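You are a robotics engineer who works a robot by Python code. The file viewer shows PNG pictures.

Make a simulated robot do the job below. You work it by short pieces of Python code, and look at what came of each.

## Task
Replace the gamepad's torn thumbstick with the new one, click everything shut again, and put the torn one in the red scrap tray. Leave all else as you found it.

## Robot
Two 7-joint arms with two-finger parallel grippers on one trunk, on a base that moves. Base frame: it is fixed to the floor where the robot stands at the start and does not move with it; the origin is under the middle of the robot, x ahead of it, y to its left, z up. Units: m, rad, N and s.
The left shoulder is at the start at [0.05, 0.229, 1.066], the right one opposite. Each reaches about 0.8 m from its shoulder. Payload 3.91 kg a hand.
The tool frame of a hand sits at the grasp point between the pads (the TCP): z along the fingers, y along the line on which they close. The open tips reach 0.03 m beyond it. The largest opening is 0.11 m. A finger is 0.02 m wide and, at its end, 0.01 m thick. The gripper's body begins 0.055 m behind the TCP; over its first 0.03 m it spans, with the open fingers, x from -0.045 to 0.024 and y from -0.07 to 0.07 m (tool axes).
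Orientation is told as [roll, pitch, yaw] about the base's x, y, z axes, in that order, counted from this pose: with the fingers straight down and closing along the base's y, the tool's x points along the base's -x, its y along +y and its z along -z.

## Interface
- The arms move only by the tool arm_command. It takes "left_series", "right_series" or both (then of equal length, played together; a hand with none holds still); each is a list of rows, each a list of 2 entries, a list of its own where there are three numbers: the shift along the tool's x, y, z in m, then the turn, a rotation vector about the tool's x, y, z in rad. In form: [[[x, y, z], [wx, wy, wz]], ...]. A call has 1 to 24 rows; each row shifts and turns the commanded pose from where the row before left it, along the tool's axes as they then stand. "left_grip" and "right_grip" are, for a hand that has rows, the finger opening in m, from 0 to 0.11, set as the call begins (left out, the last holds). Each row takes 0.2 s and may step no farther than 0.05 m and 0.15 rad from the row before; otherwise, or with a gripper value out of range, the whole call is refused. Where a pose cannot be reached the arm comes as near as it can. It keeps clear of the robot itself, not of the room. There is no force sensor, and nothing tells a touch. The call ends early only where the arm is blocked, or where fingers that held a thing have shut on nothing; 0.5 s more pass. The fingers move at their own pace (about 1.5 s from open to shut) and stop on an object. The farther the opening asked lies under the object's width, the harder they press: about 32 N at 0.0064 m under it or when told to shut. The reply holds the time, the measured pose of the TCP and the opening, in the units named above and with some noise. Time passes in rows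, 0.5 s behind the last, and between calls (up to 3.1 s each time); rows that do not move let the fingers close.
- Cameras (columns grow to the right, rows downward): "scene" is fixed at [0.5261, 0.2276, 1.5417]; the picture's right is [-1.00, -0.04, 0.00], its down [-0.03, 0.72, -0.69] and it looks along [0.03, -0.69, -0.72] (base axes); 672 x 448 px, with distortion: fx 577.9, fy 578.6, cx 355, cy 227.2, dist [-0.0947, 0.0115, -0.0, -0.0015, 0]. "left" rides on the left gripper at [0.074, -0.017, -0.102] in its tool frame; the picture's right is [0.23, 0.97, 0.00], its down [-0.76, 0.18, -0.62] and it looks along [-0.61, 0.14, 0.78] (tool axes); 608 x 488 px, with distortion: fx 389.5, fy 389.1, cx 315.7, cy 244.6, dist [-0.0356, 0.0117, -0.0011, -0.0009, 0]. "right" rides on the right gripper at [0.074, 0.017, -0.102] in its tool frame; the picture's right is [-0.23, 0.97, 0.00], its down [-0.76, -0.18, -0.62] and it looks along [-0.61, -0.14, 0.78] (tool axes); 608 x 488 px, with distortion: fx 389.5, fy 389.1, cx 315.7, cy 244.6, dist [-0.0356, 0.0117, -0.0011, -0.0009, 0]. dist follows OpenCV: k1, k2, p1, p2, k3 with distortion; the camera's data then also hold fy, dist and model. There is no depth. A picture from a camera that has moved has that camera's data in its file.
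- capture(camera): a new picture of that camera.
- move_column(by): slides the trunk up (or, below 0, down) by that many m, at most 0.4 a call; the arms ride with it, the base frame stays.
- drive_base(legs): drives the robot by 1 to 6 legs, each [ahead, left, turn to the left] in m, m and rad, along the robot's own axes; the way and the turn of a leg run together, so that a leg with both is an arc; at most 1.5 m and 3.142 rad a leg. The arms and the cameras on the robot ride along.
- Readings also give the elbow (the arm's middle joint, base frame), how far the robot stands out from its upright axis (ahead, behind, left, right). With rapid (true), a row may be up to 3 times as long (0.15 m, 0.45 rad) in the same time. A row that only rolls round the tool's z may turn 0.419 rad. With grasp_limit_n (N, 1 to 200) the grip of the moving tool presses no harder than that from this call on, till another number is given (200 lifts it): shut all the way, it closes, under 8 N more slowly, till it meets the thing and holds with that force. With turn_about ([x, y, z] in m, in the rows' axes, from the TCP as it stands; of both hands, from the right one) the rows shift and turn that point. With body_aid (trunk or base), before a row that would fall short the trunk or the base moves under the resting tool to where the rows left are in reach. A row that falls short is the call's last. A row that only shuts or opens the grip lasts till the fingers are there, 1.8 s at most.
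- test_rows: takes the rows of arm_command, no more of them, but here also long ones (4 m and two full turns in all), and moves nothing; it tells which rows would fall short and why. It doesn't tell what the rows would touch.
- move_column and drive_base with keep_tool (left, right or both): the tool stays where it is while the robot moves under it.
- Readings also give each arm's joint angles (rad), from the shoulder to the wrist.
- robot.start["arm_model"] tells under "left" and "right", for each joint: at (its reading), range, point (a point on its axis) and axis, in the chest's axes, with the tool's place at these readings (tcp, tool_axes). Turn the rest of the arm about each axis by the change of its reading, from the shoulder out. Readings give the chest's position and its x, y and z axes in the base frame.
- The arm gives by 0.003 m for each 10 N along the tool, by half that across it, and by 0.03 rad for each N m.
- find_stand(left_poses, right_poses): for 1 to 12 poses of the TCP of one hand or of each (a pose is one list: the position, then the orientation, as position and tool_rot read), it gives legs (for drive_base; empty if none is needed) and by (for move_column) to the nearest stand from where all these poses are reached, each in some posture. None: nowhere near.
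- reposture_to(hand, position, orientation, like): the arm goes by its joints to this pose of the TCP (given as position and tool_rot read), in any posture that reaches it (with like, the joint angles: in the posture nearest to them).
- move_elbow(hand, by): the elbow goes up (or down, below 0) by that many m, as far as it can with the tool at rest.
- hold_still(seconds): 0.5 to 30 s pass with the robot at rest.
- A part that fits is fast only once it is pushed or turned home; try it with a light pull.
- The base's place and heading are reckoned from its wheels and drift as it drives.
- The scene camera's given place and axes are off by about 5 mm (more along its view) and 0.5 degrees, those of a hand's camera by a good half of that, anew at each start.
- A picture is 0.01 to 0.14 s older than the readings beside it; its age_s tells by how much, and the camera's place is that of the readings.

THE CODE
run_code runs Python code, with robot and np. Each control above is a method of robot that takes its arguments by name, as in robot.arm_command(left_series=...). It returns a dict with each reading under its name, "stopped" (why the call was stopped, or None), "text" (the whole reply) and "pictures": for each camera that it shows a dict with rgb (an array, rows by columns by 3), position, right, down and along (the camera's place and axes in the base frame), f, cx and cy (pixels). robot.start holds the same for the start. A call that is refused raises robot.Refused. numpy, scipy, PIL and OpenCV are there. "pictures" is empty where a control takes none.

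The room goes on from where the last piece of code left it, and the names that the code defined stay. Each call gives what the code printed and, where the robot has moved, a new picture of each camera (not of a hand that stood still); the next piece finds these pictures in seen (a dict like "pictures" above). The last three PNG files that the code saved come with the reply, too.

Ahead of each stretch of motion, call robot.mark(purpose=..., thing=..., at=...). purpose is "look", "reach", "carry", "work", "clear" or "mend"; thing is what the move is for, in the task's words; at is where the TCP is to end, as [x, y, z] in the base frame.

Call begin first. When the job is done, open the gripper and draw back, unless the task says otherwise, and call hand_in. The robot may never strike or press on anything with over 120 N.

Request:
begin()

```text
The code runs in /workdir/runs/start0.
t: 0.0
left_position: [0.4157, -0.0163, 0.9595]
left_tool_rot: [-0.001, 0.001, 0.0]
left_gripper_width: 0.1101
left_joint angles: [1.417, 0.133, -1.121, 1.627, 1.428, -2.004, 1.426]
left_elbow: [0.3542, 0.254, 1.028]
right_position: [0.3558, -0.4462, 0.9763]
right_tool_rot: [0.0, -0.001, -0.001]
right_gripper_width: 0.11
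right_joint angles: [0.017, 1.792, 0.147, 1.901, 1.836, -1.651, 0.354]
right_elbow: [0.0675, -0.5294, 1.1337]
trunk travel left (down, up): [-0.286, 0.217]
robot x, y, heading: [-0.0009, 0.0007, 0.003]
stands out: [0.461, 0.295, 0.314, 0.595]
chest position: [-0.0002, -0.0003, 1.0658]
chest axes: [[1.0, 0.0, 0.0], [0.0, 1.0, 0.0], [0.0, 0.0, 1.0]]
at 0 s; pictures: scene, right, left
```

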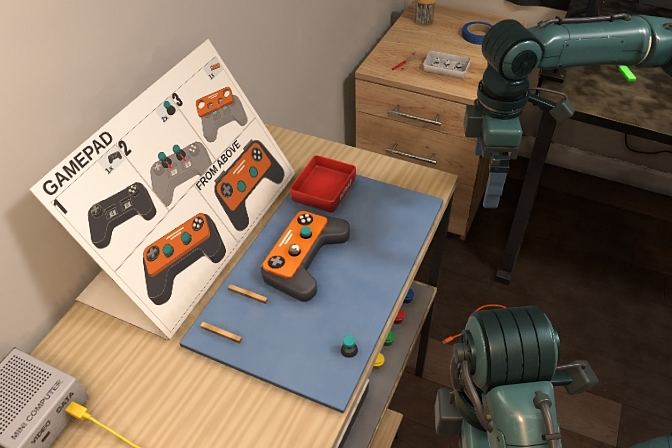

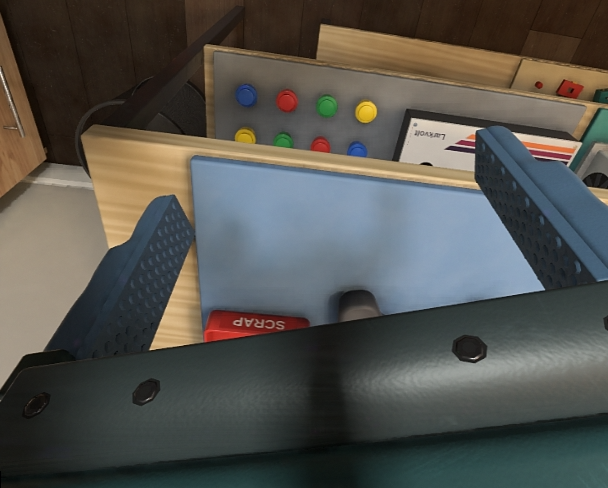

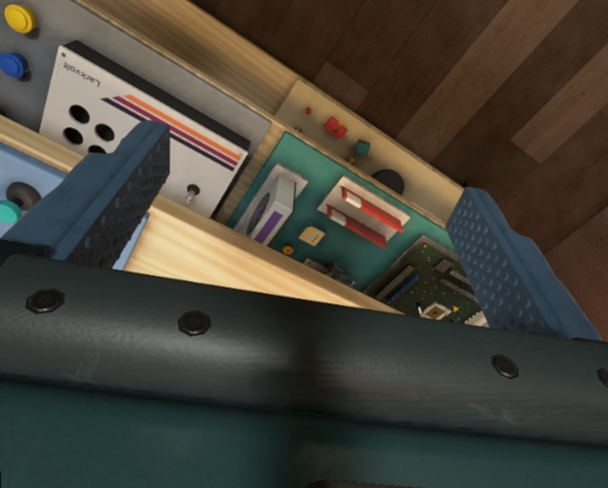

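```python
from PIL import Image
import cv2
print(robot.start.keys())
P=robot.start['pictures']
for k,v in P.items():
    print(k,{a:b for a,b in v.items() if a!='rgb'})
def crop(rgb,box,s,name):
    im=Image.fromarray(rgb).crop(box)
    im=im.resize((int(im.width*s),int(im.height*s)),Image.BICUBIC)
    im.save(name)
crop(P['scene']['rgb'],(20,30,310,345),4,'a.png')
crop(P['scene']['rgb'],(220,140,400,380),5,'b.png')
print(robot.start['arm_model'])
```

```text
dict_keys(['stopped', 'text', 't', 'left_position', 'left_tool_rot', 'left_gripper_width', 'left_joint angles', 'left_elbow', 'right_position', 'right_tool_rot', 'right_gripper_width', 'right_joint angles', 'right_elbow', 'trunk travel left (down, up)', 'robot x, y, heading', 'stands out', 'chest position', 'chest axes', 'pictures', 'arm_model'])
scene {'position': array([0.5261, 0.2276, 1.5417]), 'right': array([-0.9992, -0.0409,  0.    ]), 'down': array([-0.0295,  0.7213, -0.692 ]), 'along': array([ 0.0283, -0.6914, -0.7219]), 'f': 577.9, 'cx': 355.0, 'cy': 227.2, 'fy': 578.6, 'dist': array([-0.0947,  0.0115, -0.    , -0.0015,  0.    ]), 'model': 'radial', 'age_s': 0.097}
right {'position': array([ 0.2797, -0.4295,  1.0802]), 'right': array([ 2.271e-01,  9.739e-01, -9.000e-04]), 'down': array([ 0.7619, -0.1771,  0.6231]), 'along': array([ 0.6067, -0.1422, -0.7821]), 'f': 389.5, 'cx': 315.7, 'cy': 244.6, 'fy': 389.1, 'dist': array([-0.0356,  0.0117, -0.0011, -0.0009,  0.    ]), 'model': 'radial', 'age_s': 0.091}
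left {'position': array([ 0.3427, -0.034 ,  1.0626]), 'right': array([-2.270e-01,  9.739e-01,  1.000e-04]), 'down': array([0.7605, 0.1771, 0.6247]), 'along': array([ 0.6084,  0.1418, -0.7808]), 'f': 389.5, 'cx': 315.7, 'cy': 244.6, 'fy': 389.1, 'dist': array([-0.0356,  0.0117, -0.0011, -0.0009,  0.    ]), 'model': 'radial', 'age_s': 0.098}
{'left': {'at': [1.41686, 0.13317, -1.12068, 1.62612, 1.4282, -2.00346, 1.42663], 'range': [[-1.15192, 2.96706], [-0.40143, 2.56563], [-2.56563, 2.56563], [0.03491, 2.51327], [-2.86234, 2.86234], [-2.00713, 2.00713], [-3.00197, 3.00197]], 'point': [[0.05, 0.1646, 0.0], [0.05, 0.229, 0.0], [0.1411, 0.2414, -0.0141], [0.3573, 0.2523, -0.0389], [0.3896, 0.1678, -0.0012], [0.4162, -0.0155, 0.0843], [0.4162, -0.0155, 0.0293]], 'axis': [[0.0, -1.0, 0.0], [0.1533, 0.0, 0.9882], [-0.9794, -0.1329, 0.152], [-0.0809, -0.4312, -0.8986], [-0.1304, 0.8984, -0.4194], [-0.9896, -0.1437, 0.0], [0.0, 0.0, 1.0]], 'slides': [False, False, False, False, False, False, False], 'tcp': [0.4162, -0.0155, -0.1057], 'tool_axes': [[-1.0, -0.0001, 0.0], [-0.0001, 1.0, 0.0], [0.0, 0.0, -1.0]]}, 'right': {'at': [0.01728, 1.79333, 0.14748, 1.90049, 1.83539, -1.65091, 0.35483], 'range': [[-1.15192, 2.96706], [-0.40143, 2.56563], [-2.56563, 2.56563], [0.03491, 2.51327], [-2.86234, 2.86234], [-2.00713, 2.00713], [-3.00197, 3.00197]], 'point': [[0.05, -0.1646, 0.0], [0.05, -0.229, 0.0], [0.0496, -0.3197, 0.0205], [0.0685, -0.5307, 0.0716], [0.1646, -0.5157, 0.0845], [0.3552, -0.445, 0.1009], [0.3553, -0.445, 0.0459]], 'axis': [[0.0, -1.0, 0.0], [-0.9999, 0.0, -0.0173], [-0.0038, -0.9754, 0.2206], [-0.1636, 0.2182, 0.9621], [0.9346, 0.3465, 0.0803], [0.3476, -0.9376, 0.0], [0.0003, 0.0001, -1.0]], 'slides': [False, False, False, False, False, False, False], 'tcp': [0.3553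, -0.445, -0.0891], 'tool_axes': [[-1.0, -0.0001, -0.0003], [-0.0001, 1.0, 0.0001], [0.0003, 0.0001, -1.0]]}}
at 0 s; pictures: a.png, b.png
```

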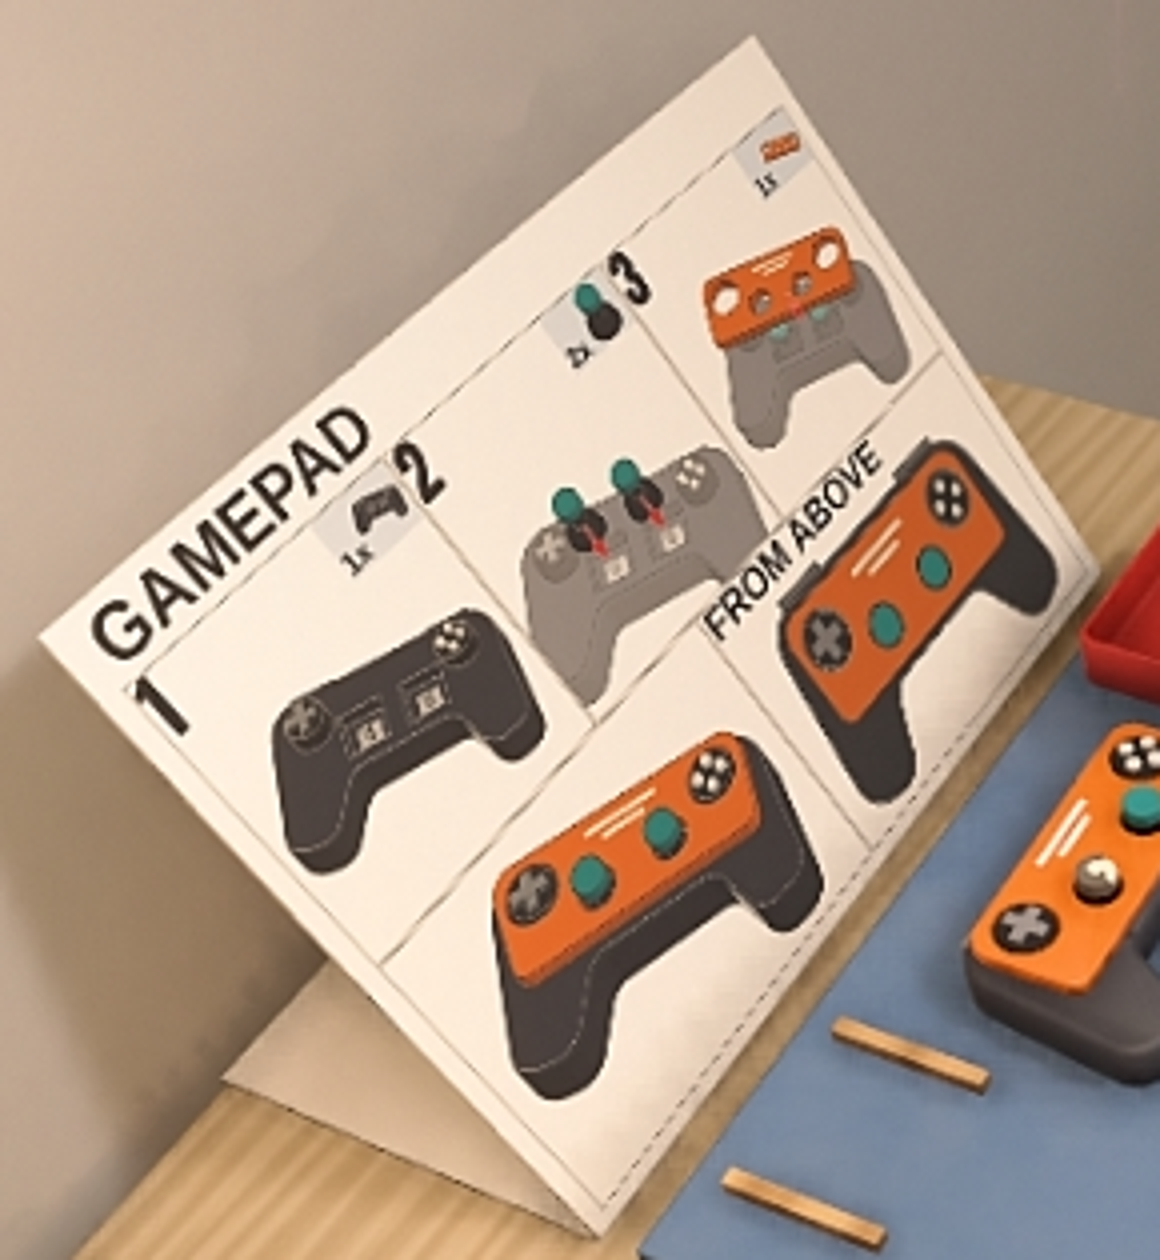

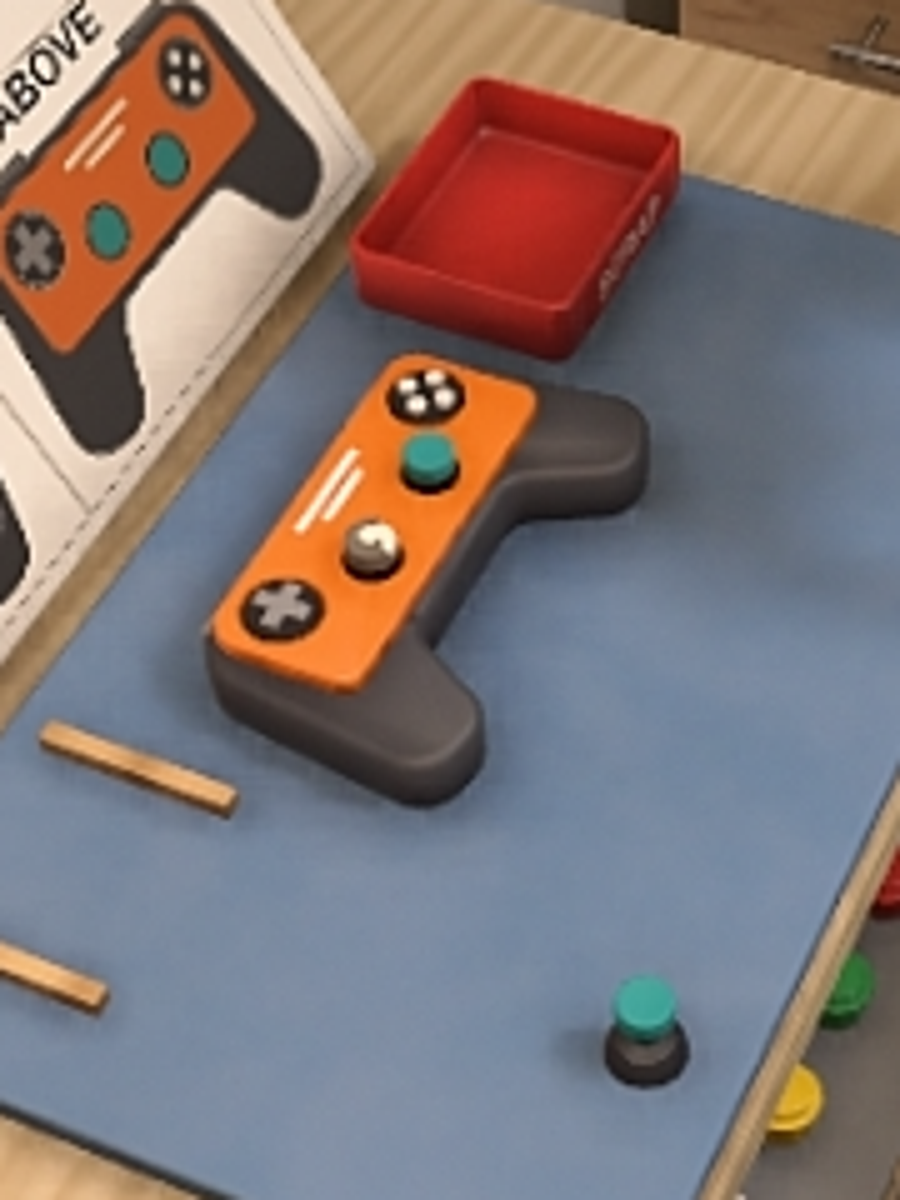

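```python
from scipy.spatial.transform import Rotation as Rot
from scipy.optimize import least_squares
np.set_printoptions(precision=4,suppress=True,linewidth=150)
def Kof(c): return np.array([[c['f'],0,c['cx']],[0,c['fy'],c['cy']],[0,0,1.]])
def Rc(c):
    M=np.array([c['right'],c['down'],c['along']],float).T
    u,s,vt=np.linalg.svd(M); return u@vt
def ray(c,uv):
    p=cv2.undistortPoints(np.array([[uv]],float),Kof(c),np.array(c['dist'],float))[0,0]
    d=Rc(c)@np.array([p[0],p[1],1.]); return np.array(c['position'],float),d/np.linalg.norm(d)
def proj(c,X):
    X=np.atleast_2d(np.array(X,float))
    Xc=(X-np.array(c['position']))@Rc(c)
    return cv2.projectPoints(Xc,np.zeros(3),np.zeros(3),Kof(c),np.array(c['dist'],float))[0][:,0]
def onz(c,uv,z):
    o,d=ray(c,uv); return o+d*(z-o[2])/d[2]
def tri(obs):
    A=np.zeros((3,3));b=np.zeros(3);rs=[]
    for c,uv in obs:
        o,d=ray(c,uv);M=np.eye(3)-np.outer(d,d);A+=M;b+=M@o;rs.append((o,M))
    X=np.linalg.solve(A,b); return X,[round(float(np.linalg.norm(M@(X-o))),4) for o,M in rs]
def zoom(c,box,s,name,pts=None,step=10):
    from PIL import ImageDraw
    rgb=c['rgb'] if isinstance(c,dict) else c
    im=Image.fromarray(rgb).crop(box); im=im.resize((int(im.width*s),int(im.height*s)),Image.BICUBIC)
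    d=ImageDraw.Draw(im)
    for u in range((box[0]//step+1)*step,box[2],step):
        x=(u-box[0]+.5)*s; d.line([x,0,x,6],fill=(255,255,0)); d.text((x-8,7),str(u),fill=(255,255,0))
    for v in range((box[1]//step+1)*step,box[3],step):
        y=(v-box[1]+.5)*s; d.line([0,y,6,y],fill=(255,255,0)); d.text((8,y-5),str(v),fill=(255,255,0))
    if pts is not None:
        for u,v in pts:
            x=(u-box[0]+.5)*s;y=(v-box[1]+.5)*s; d.ellipse([x-1.2,y-1.2,x+1.2,y+1.2],fill=(255,0,255))
    im.save(name)
def avgcap(cam,n=8):
    ps=[robot.capture(camera=cam)['pictures'][cam] for i in range(n)]
    c=dict(ps[0]); c['rgb']=np.clip(np.mean([p['rgb'].astype(float) for p in ps],0)+.5,0,255).astype(np.uint8)
    for k in ['position','right','down','along']: c[k]=np.mean([p[k] for p in ps],0)
    return c
S0=avgcap('scene');R0=avgcap('right');L0=avgcap('left')
print(robot.capture(camera='scene')['text'])
print(tri([(S0,(442.5,199)),(R0,(191,156))]))
print(tri([(S0,(458,176)),(R0,(81,134))]))
print(tri([(S0,(348.5,340.5)),(L0,(7,211))]))
print(tri([(S0,(343,410)),(L0,(148,212))]))
zoom(S0,(250,195,360,310),9,'a.png')
zoom(R0,(170,130,420,350),4,'b.png',step=20)
zoom(L0,(0,130,200,290),5,'c.png',step=20)
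```

```text
taken
(array([ 0.3923, -0.5588,  0.7992]), [0.0039, 0.0039])
(array([ 0.3567, -0.6389,  0.7893]), [0.002, 0.002])
(array([ 0.555 , -0.2304,  0.8194]), [0.0038, 0.0038])
(array([ 0.557 , -0.1358,  0.7876]), [0.0045, 0.0045])
at 0 s; pictures: a.png, b.png, c.png
```

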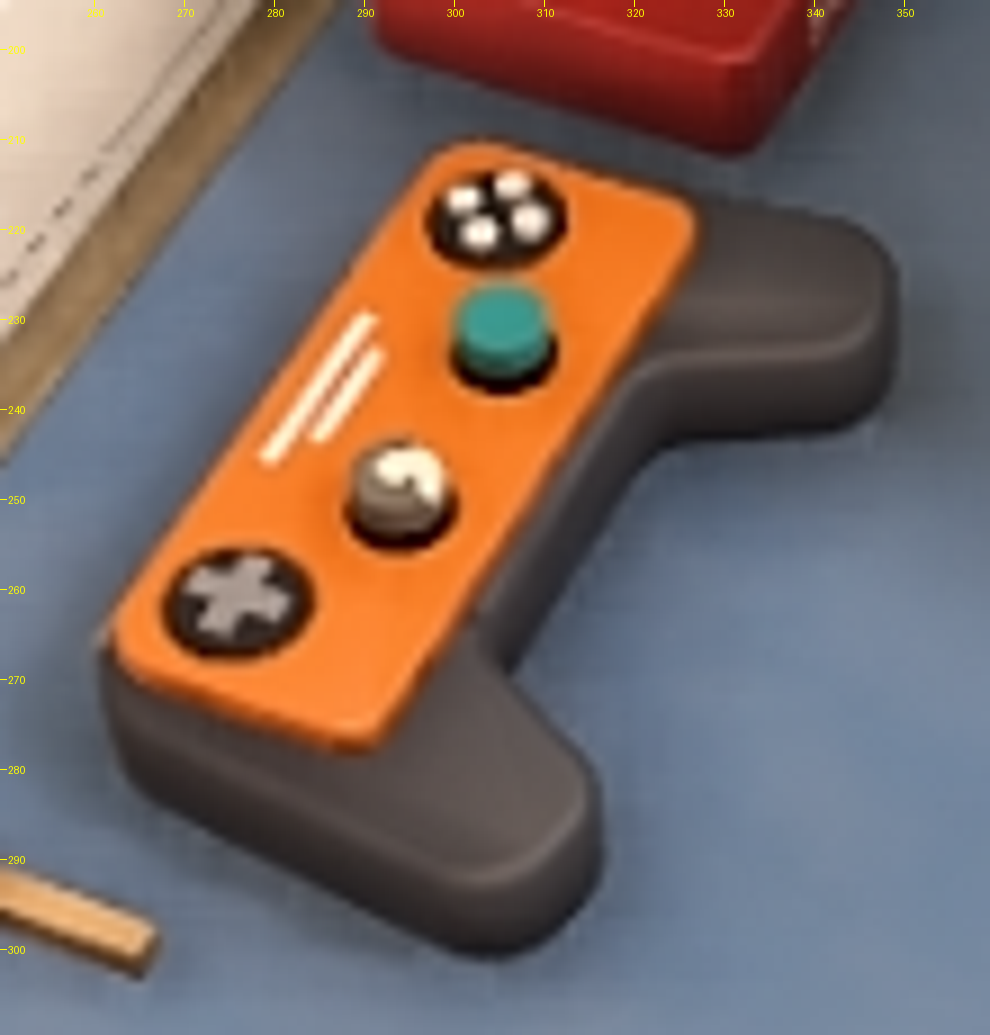

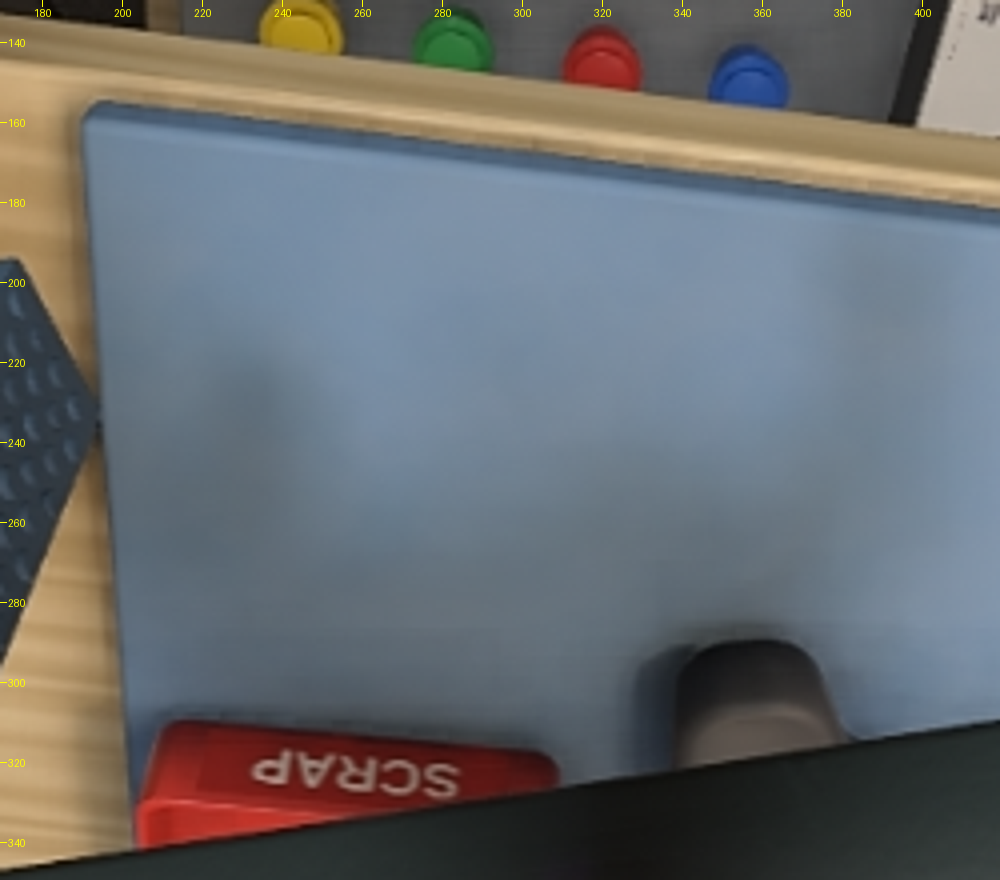

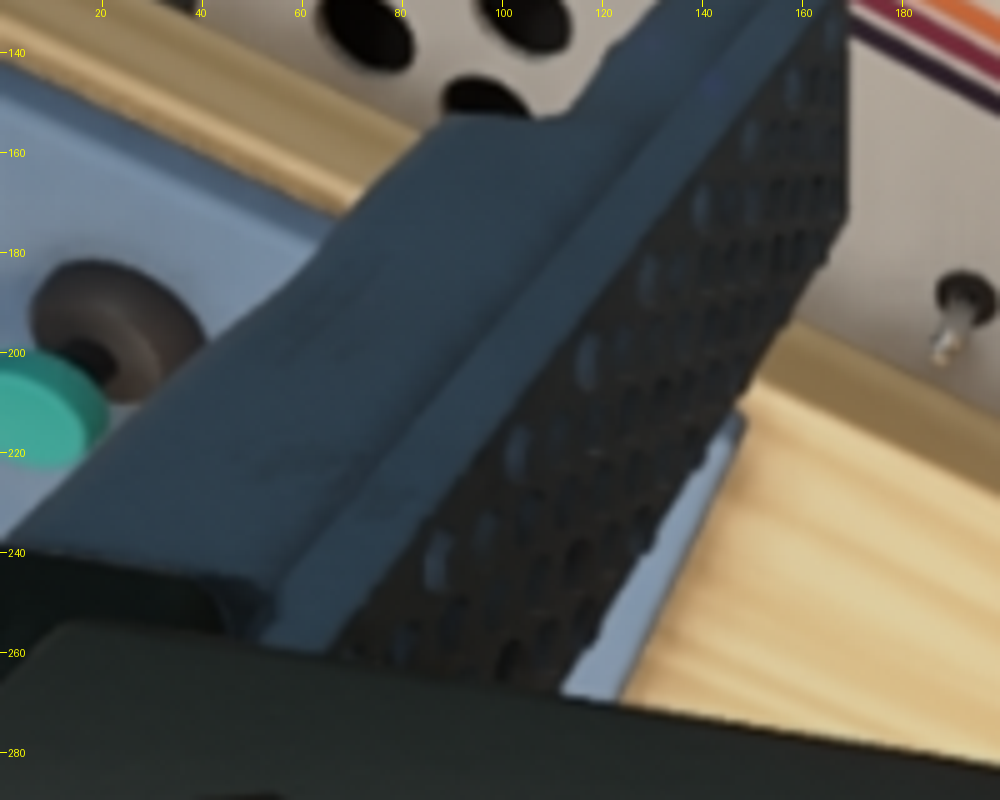

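```python
from PIL import ImageDraw
def topview(c,z,xr,yr,res,name,grid=0.02,pts=None):
    xs=np.arange(xr[1],xr[0],-res); ys=np.arange(yr[1],yr[0],-res)
    X,Y=np.meshgrid(xs,ys,indexing='ij')
    W=np.stack([X,Y,np.full_like(X,z)],-1).reshape(-1,3)
    Xc=(W-np.array(c['position']))@Rc(c)
    x=Xc[:,0]/Xc[:,2];y=Xc[:,1]/Xc[:,2];r2=x*x+y*y;k1,k2,p1,p2,k3=c['dist']
    f=1+k1*r2+k2*r2*r2
    u=(x*f+2*p1*x*y+p2*(r2+2*x*x))*c['f']+c['cx'];v=(y*f+p1*(r2+2*y*y)+2*p2*x*y)*c['fy']+c['cy']
    u[Xc[:,2]<0]=-99
    im=cv2.remap(c['rgb'],u.reshape(X.shape).astype(np.float32),v.reshape(X.shape).astype(np.float32),cv2.INTER_CUBIC)
    raw=im.copy()
    im=Image.fromarray(im);d=ImageDraw.Draw(im)
    for gx in np.arange(np.ceil(xr[0]/grid),xr[1]/grid)*grid:
        r=(xr[1]-gx)/res; d.text((2,r-5),'%.3f'%gx,fill=(255,255,0))
        for gy in np.arange(np.ceil(yr[0]/grid),yr[1]/grid)*grid:
            cc=(yr[1]-gy)/res; d.line([cc-2,r,cc+2,r],fill=(255,255,0));d.line([cc,r-2,cc,r+2],fill=(255,255,0))
    for gy in np.arange(np.ceil(yr[0]/grid),yr[1]/grid)*grid:
        d.text(((yr[1]-gy)/res-14,2),'%.3f'%gy,fill=(255,255,0))
    if pts is not None:
        for p in pts:
            r=(xr[1]-p[0])/res;cc=(yr[1]-p[1])/res;d.ellipse([cc-1,r-1,cc+1,r+1],fill=(255,0,255))
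    if name: im.save(name)
    return raw
topview(S0,0.795,(0.33,0.9),(-0.72,-0.08),0.0006,'a.png',0.05)
topview(S0,0.83,(0.5,0.72),(-0.54,-0.28),0.00025,'b.png',0.02)
for n,uv,z in [('torn',(294,247.5),.845),('good',(305,230),.845),('dpad',(276,261),.833),('btn',(304.5,218),.833),('rail1a',(229,286.5),.803),('rail1b',(266.5,299.5),.803),('rail2a',(201.5,324),.803),('rail2b',(241,338.5),.803),('tray',(323,183),.797)]:
    print(n,onz(S0,uv,z))
# sheet rectified
src=np.float32([[30,189],[208.5,39],[295,173],[169.5,339]]);dst=np.float32([[0,0],[1400,0],[1400,1000],[0,1000]])
Image.fromarray(cv2.warpPerspective(S0['rgb'],cv2.getPerspectiveTransform(src,dst),(1400,1000),flags=cv2.INTER_CUBIC)).save('c.png')
print(onz(S0,(295,173),.79),onz(S0,(169.5,339),.79),onz(S0,(76,300),.79))
```

```text
torn [ 0.6501 -0.3903  0.845 ]
good [ 0.6362 -0.4298  0.845 ]
dpad [ 0.678  -0.3707  0.833 ]
btn [ 0.6419 -0.4696  0.833 ]
rail1a [ 0.7534 -0.3388  0.803 ]
rail1b [ 0.6887 -0.3157  0.803 ]
rail2a [ 0.7823 -0.2645  0.803 ]
rail2b [ 0.7167 -0.2416  0.803 ]
tray [ 0.6217 -0.6009  0.797 ]
[ 0.6805 -0.6361  0.79  ] [ 0.8304 -0.2433  0.79  ] [ 1.0058 -0.3085  0.79  ]
at 0 s; pictures: a.png, b.png, c.png
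```

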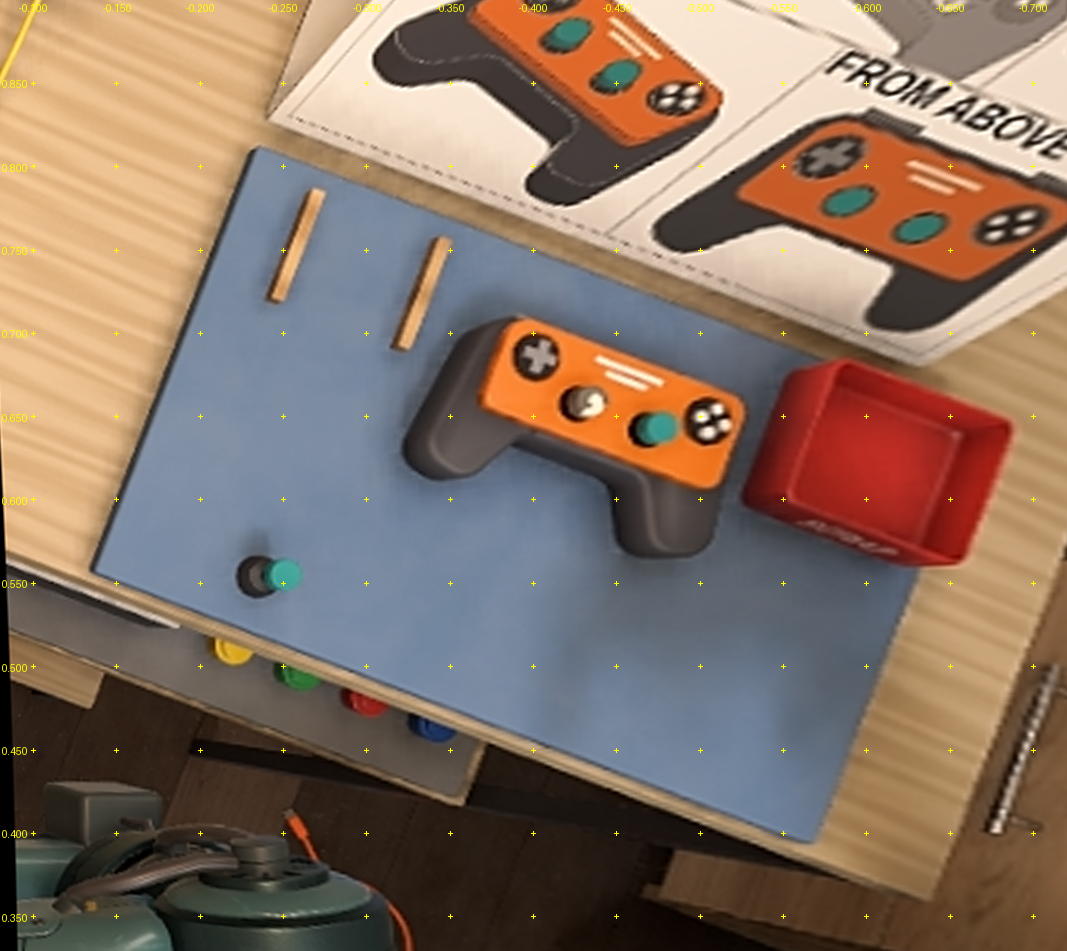

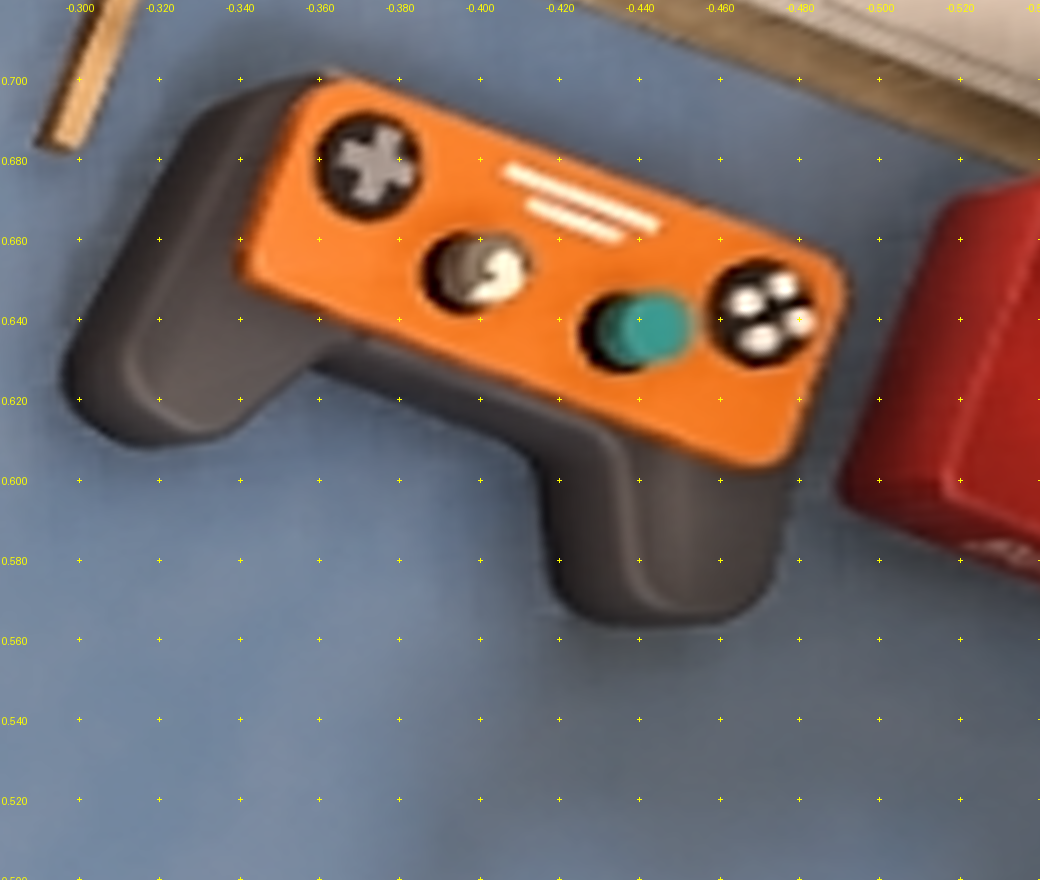

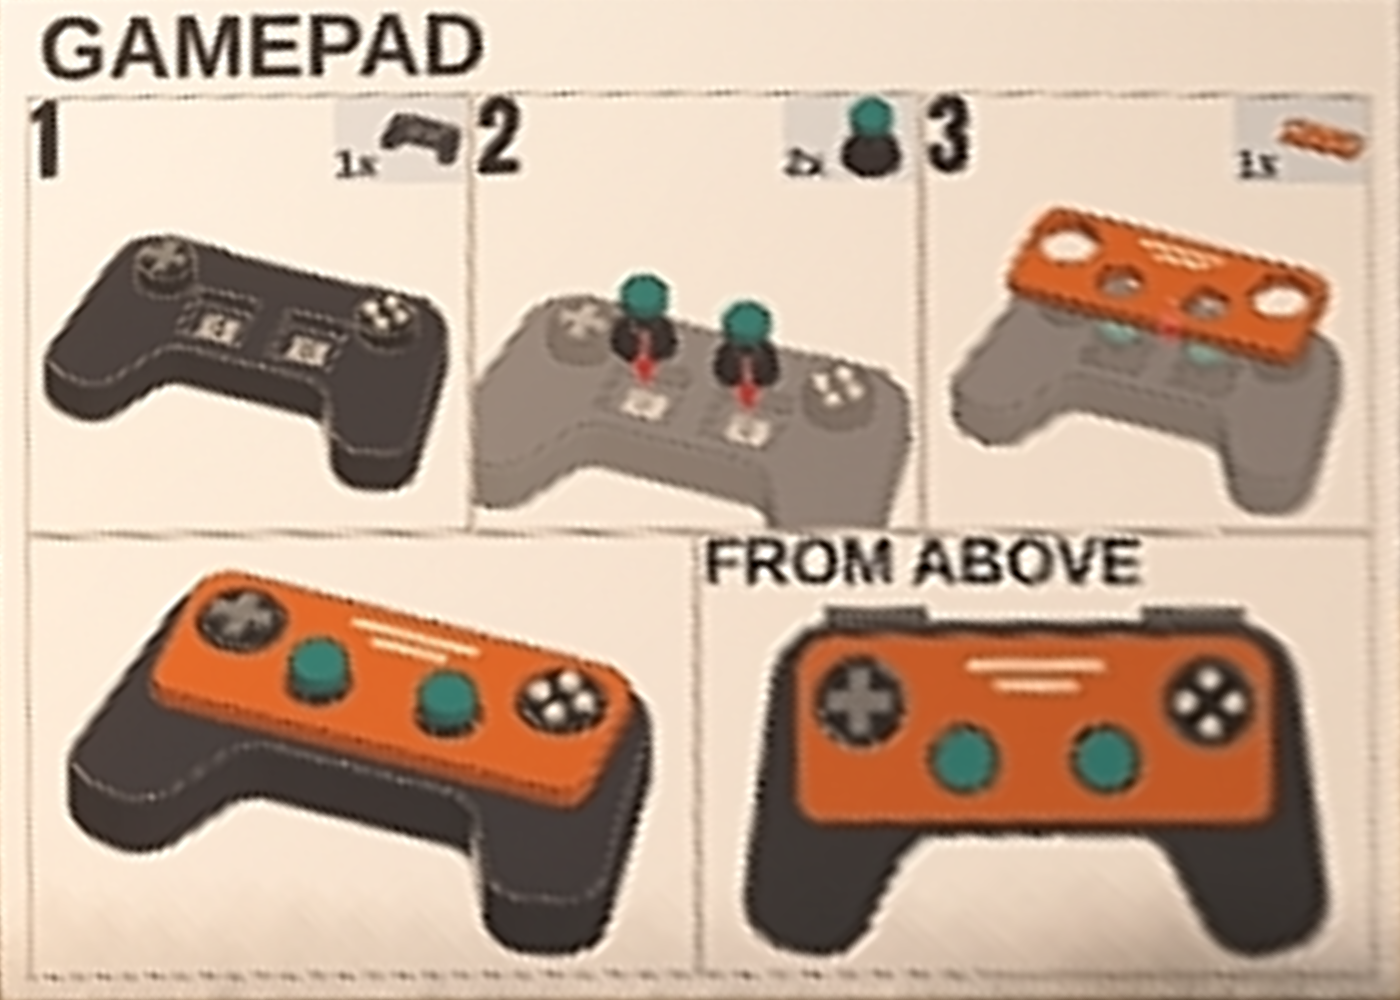

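```python
th=np.radians(-20.5); V=np.array([np.cos(th),np.sin(th),0]);U=np.array([-np.sin(th),np.cos(th),0]);Z=np.array([0,0,1.])
for a,b in [((437,288),(205,45)),((403,414),(320,25)),((458,176),(81,134)),((378,360),(366,112)),((409,296),(246,95))]:
    X,e=tri([(S0,a),(R0,b)]);print(X,e,'v',X@V,'u',X@U)
for uv in [(503,280),(465,238),(420,375)]:
    X=onz(S0,uv,0);print('floor',X,X@V,X@U)
R00=np.diag([-1.,1,-1])
def Rrpy(rpy): return Rot.from_euler('xyz',rpy).as_matrix()@R00
def rpyR(R): return Rot.from_matrix(R@R00.T).as_euler('xyz')
G=np.array([0.652,-0.416,0])
def gp(u,v,z): return G+u*U+v*V+z*Z
yl=th-np.pi/2
LP=[list(gp(0,0,.856))+[0,0,yl],[.735,-.29,.835,0,0,yl],[.555,-.23,.84,0,0,yl],[.622,-.59,.85,0,0,yl],list(gp(0,0,.95))+[0,0,yl]]
Rr=Rrpy([0,-np.radians(40),th+np.radians(70)]);print(Rr)
RP=[list(gp(-.06,-.045,.83)-.03*Rr[:,2])+list(rpyR(Rr))]
print(robot.find_stand(left_poses=LP,right_poses=RP)['text'])
AM=robot.start['arm_model']
def fk(hand,q):
    m=AM[hand];R=np.eye(3);t=np.zeros(3);pts=[]
    for i in range(7):
        a=np.array(m['axis'][i]);p=np.array(m['point'][i]);pts.append(R@p+t)
        Ri=Rot.from_rotvec(a/np.linalg.norm(a)*(q[i]-m['at'][i])).as_matrix()
        t=R@(p-Ri@p)+t;R=R@Ri
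    return R@np.array(m['tcp'])+t,R@np.array(m['tool_axes']).T,pts
def ik(hand,p,R,q0):
    m=AM[hand];lo,hi=np.array(m['range']).T
    def f(q):
        a,b,_=fk(hand,q);return np.r_[a-p,0.3*Rot.from_matrix(b@R.T).as_rotvec(),0.002*(q-q0)]
    s=least_squares(f,np.clip(q0,lo+1e-3,hi-1e-3),bounds=(lo,hi));return s.x,np.linalg.norm(s.fun[:6])
Rb=Rot.from_euler('z',th).as_matrix()
for sv,su in [(.22,-.15),(.22,-.25),(.25,-.28)]:
    B=sv*V+su*U+1.066*Z;print(sv,su,B)
    for h,PP in (('left',LP),('right',RP)):
        for p in PP:
            print(h,*ik(h,Rb.T@(np.array(p[:3])-B),Rb.T@Rrpy(p[3:]),np.array(AM[h]['at'])))
zoom(L0,(0,100,608,400),2.4,'a.png',step=20)
zoom(S0,(440,10,600,220),5,'b.png',step=20)
```

```text
[ 0.3647 -0.6161  0.4599] [0.0025, 0.0025] v 0.5573568121909589 u -0.4493676099993307
[ 0.4276 -0.4554  0.1313] [0.0014, 0.0014] v 0.5599535811041004 u -0.2767929172115714
[ 0.3567 -0.6389  0.7893] [0.002, 0.002] v 0.55782766898476 u -0.47357912265739566
[ 0.5038 -0.4028  0.4863] [0.0, 0.0] v 0.6129935606683025 u -0.20085931513307645
[ 0.4366 -0.5734  0.4854] [0.0012, 0.0012] v 0.6098011933852033 u -0.3842081596948148
floor [ 0.0699 -1.0199  0.    ] 0.4226756334445002 -0.9307900174596916
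floor [ 0.1836 -1.211   0.    ] 0.5960432219801362 -1.0699809190097038
floor [ 0.3674 -0.6466  0.    ] 0.5705304858006396 -0.47699634038577304
[[-0.4975 -0.7604  0.4175]
 [-0.5825  0.6494  0.4888]
 [-0.6428  0.     -0.766 ]]
legs: [[0.075, -0.45, 0.0], [0.0, 0.0, -0.262]]
by: 0.1
0.22 -0.15 [ 0.1535 -0.2175  1.066 ]
left [ 1.4034  0.0608 -1.3468  1.0864  1.3222 -1.6786 -0.5775] 6.03230889389902e-05
left [ 1.3543  0.384  -1.3202  1.1752  1.3203 -1.6456 -0.8144] 5.715754401737705e-05
left [ 1.22    0.6894 -1.2955  2.0653  1.354  -1.7369 -0.2504] 3.8810754524190526e-05
left [ 1.517  -0.4014 -1.568   0.5124  1.5191 -1.4414 -0.6558] 0.05532473511158852
left [ 1.5452  0.0337 -1.2457  1.0528  1.383  -1.8379 -0.5813] 6.419174139899592e-05
right [-1.1519  2.4829  0.788   1.8488  2.224  -0.3478 -0.5886] 0.00010518883054283523
0.22 -0.25 [ 0.1185 -0.3112  1.066 ]
left [ 1.3675  0.3466 -1.3104  1.3189  1.3362 -1.7038 -0.6392] 4.751814094343036e-05
left [ 1.3295  0.5962 -1.2812  1.2279  1.3315 -1.6444 -0.9769] 5.698735500510212e-05
left [ 1.1629  1.007  -1.2205  2.1233  1.3881 -1.6823 -0.5027] 4.967718709055783e-05
left [ 1.4713 -0.3663 -1.3347  0.3709  1.2839 -1.5806 -0.8462] 0.0003430768478154068
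left [ 1.499   0.3158 -1.2033  1.2895  1.4027 -1.881  -0.6361] 4.896807957777271e-05
right [-1.1519  2.5656  0.894   1.9304  1.8358 -0.321  -0.087 ] 0.05346093991150188
0.25 -0.28 [ 0.1361 -0.3498  1.066 ]
left [ 1.3314  0.4831 -1.2882  1.5188  1.348  -1.7254 -0.5825] 4.146775616416852e-05
left [ 1.2892  0.7362 -1.2552  1.3959  1.3442 -1.654  -0.9535] 5.120404033731299e-05
left [ 1.1389  1.1629 -1.2175  2.2319  1.4103 -1.6363 -0.5371] 5.7241230110280036e-05
left [ 1.4143 -0.0914 -1.3615  0.9046  1.3095 -1.6471 -0.6013] 8.030642175963926e-05
left [ 1.4538  0.445  -1.1598  1.4911  1.4288 -1.9189 -0.5716] 4.1537659865975594e-05
right [-1.1519  2.5656  0.9323  2.0282  1.5799 -0.3318  0.2026] 0.06697280693168861
at 0 s; pictures: scene, a.png, b.png
```

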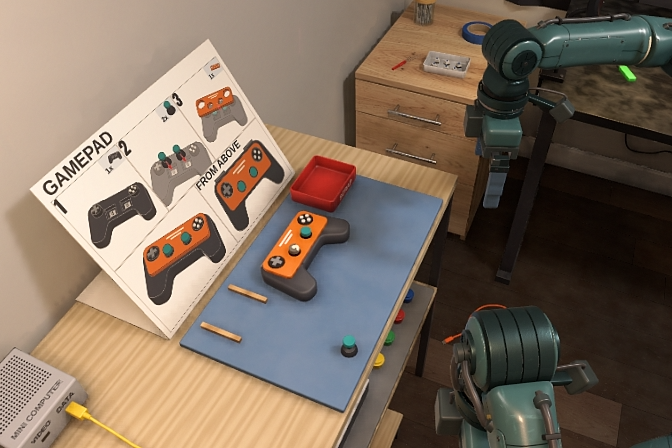

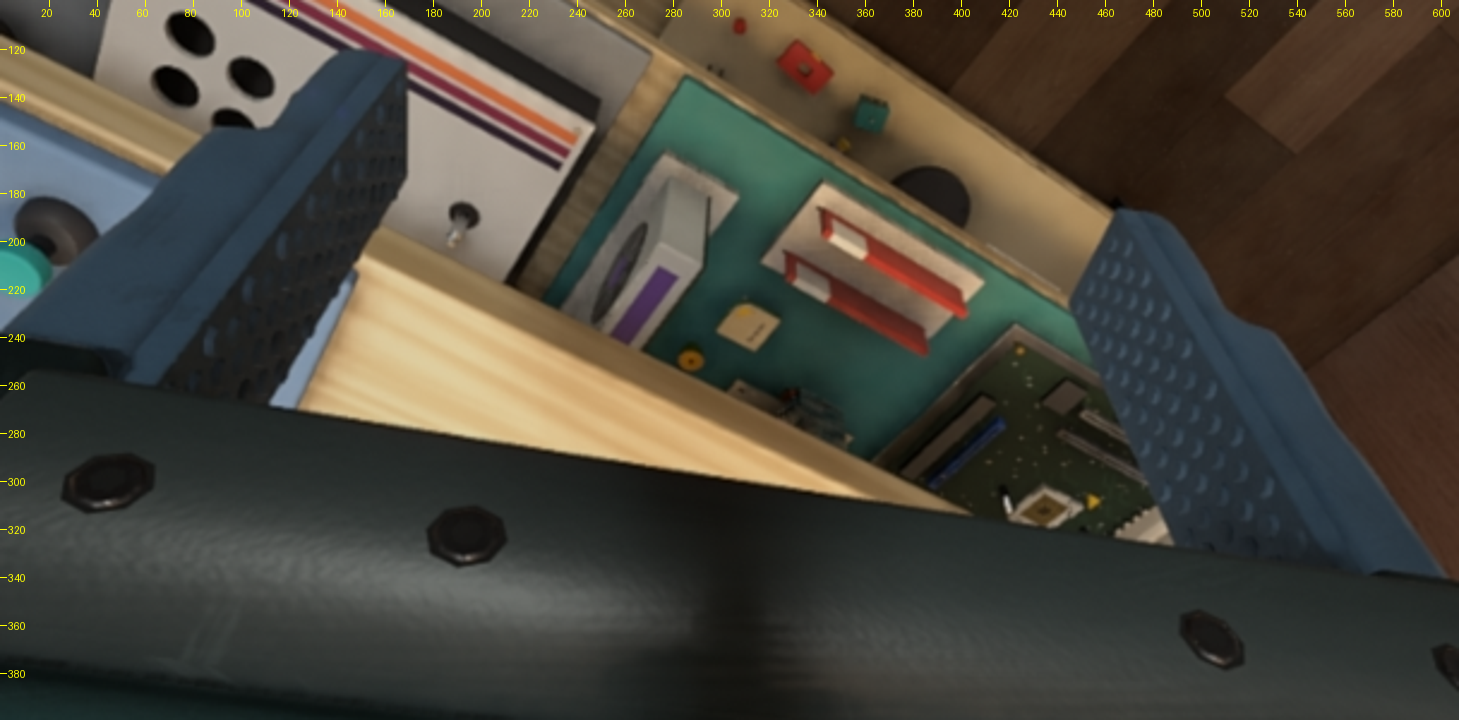

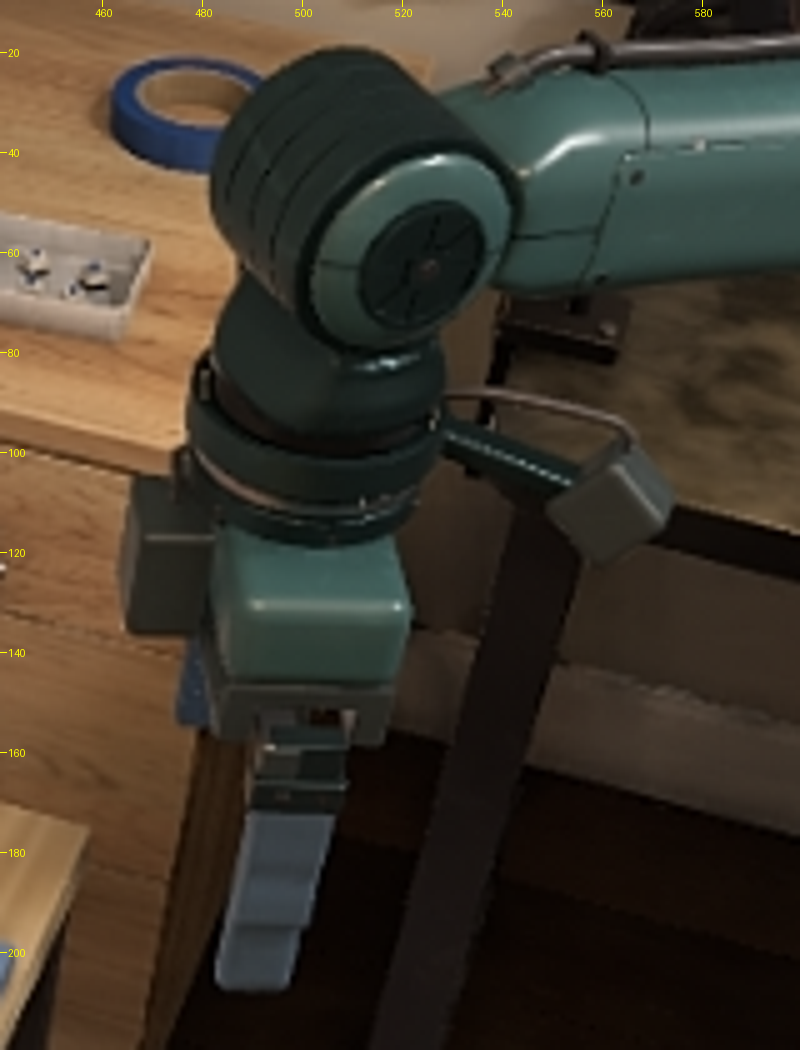

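```python
pts=[]
for sv,su in [(.21,-.27)]:
    for a in np.linspace(-1,1,25):
        pts+= [(sv+.295)*V+(su+.28*a)*U,(sv+.295*a)*V+(su-.28)*U]
zoom(S0,(400,260,672,448),5,'a.png',pts=proj(S0,pts),step=20)
for uv in [(445,342),(460,335),(480,308),(505,307)]:
    X=onz(S0,uv,0.005);print('floor',X,X@V,X@U)
zoom(R0,(0,0,330,200),4,'b.png',step=20)
```

```text
floor [ 0.2861 -0.7618  0.005 ] 0.5347863369682437 -0.6133489326779236
floor [ 0.2371 -0.7892  0.005 ] 0.49849797044347943 -0.6561502825601861
floor [ 0.163  -0.8958  0.005 ] 0.46636263898339425 -0.7820003013948577
floor [ 0.0798 -0.9025  0.005 ] 0.39079458052929245 -0.8174433980695306
at 0 s; pictures: a.png, b.png
```

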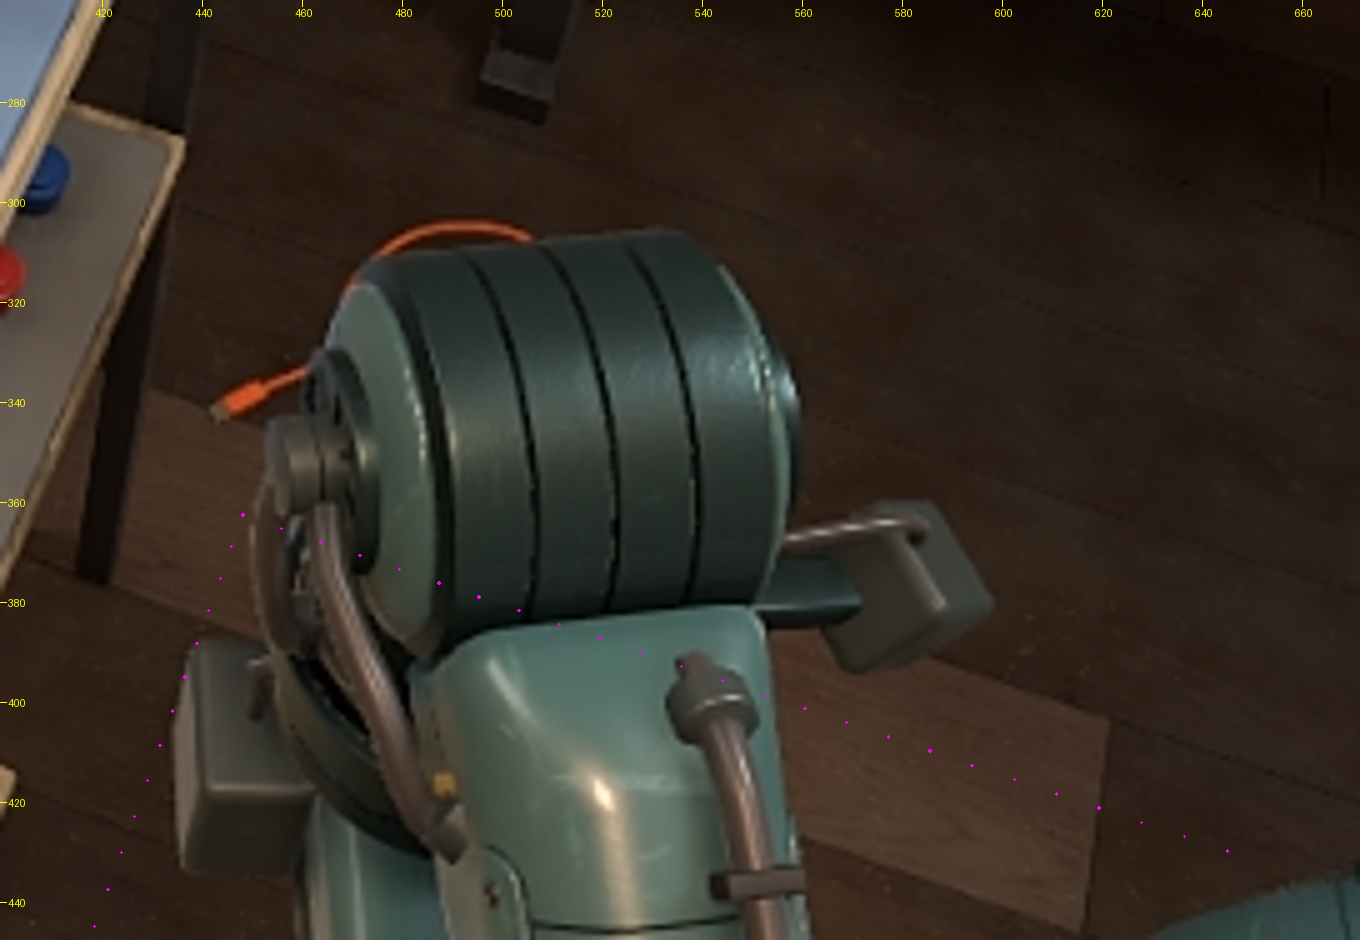

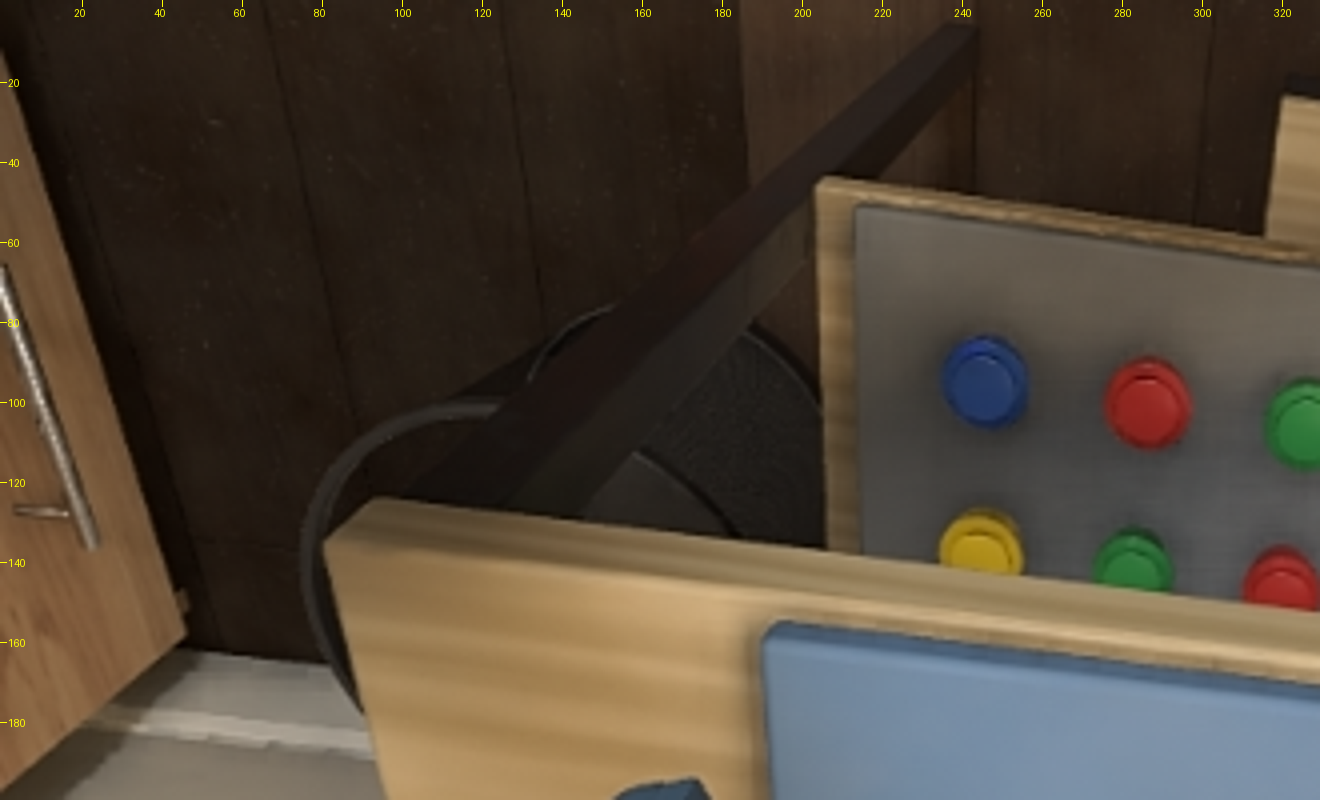

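```python
rim=np.array([onz(S0,uv,.825) for uv in [(315,155),(356,165.5),(334,202),(290.5,191)]]);print(rim,rim.mean(0))
LP[3]=[.617,-.575,.85,0,0,yl]
Rr=Rrpy([0,-np.radians(45),th+np.radians(15)])
RP=[list(gp(-.063,-.05,.808)-.03*Rr[:,2])+list(rpyR(Rr))]
for sv,su in [(.21,-.27)]:
    B=sv*V+su*U+1.066*Z;print(sv,su,B)
    for h,PP in (('left',LP),('right',RP)):
        for p in PP:
            q,e=ik(h,Rb.T@(np.array(p[:3])-B),Rb.T@Rrpy(p[3:]),np.array(AM[h]['at']));print(h,q,e,fk(h,q)[2][3])
    A=np.array([[np.sin(th),np.cos(th)-1],[1-np.cos(th),np.sin(th)]])/th
    leg=np.linalg.solve(A,B[:2]);print(leg)
```

```text
[[ 0.6403 -0.6508  0.825 ]
 [ 0.559  -0.6223  0.825 ]
 [ 0.5944 -0.5198  0.825 ]
 [ 0.6758 -0.5456  0.825 ]] [ 0.6174 -0.5846  0.825 ]
0.21 -0.27 [ 0.1021 -0.3264  1.066 ]
left [ 1.3692  0.3764 -1.3041  1.2922  1.3361 -1.6999 -0.6955] 4.9484189908635315e-05 [ 0.3404  0.325  -0.054 ]
left [ 1.3373  0.6007 -1.2782  1.1595  1.3308 -1.6369 -1.0482] 6.163468396519832e-05 [ 0.3106  0.3884 -0.0561]
left [ 1.1606  1.0463 -1.2104  2.082   1.395  -1.669  -0.5806] 5.0730730352812994e-05 [ 0.21    0.4879 -0.0619]
left [ 1.4428 -0.1873 -1.3495  0.6459  1.2992 -1.6154 -0.7578] 0.00013830878269345084 [ 0.349   0.1521 -0.0341]
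left [ 1.5027  0.3467 -1.2036  1.2624  1.3988 -1.8768 -0.6936] 5.109608199141667e-05 [ 0.3477  0.3168 -0.0131]
right [-1.1519  2.5656  0.9455  2.1937  0.7126 -0.8145  1.7412] 0.12623106932401507 [ 0.3003 -0.3843  0.0987]
[ 0.1595 -0.3047]
at 0 s; pictures: none, as the robot has not moved
```

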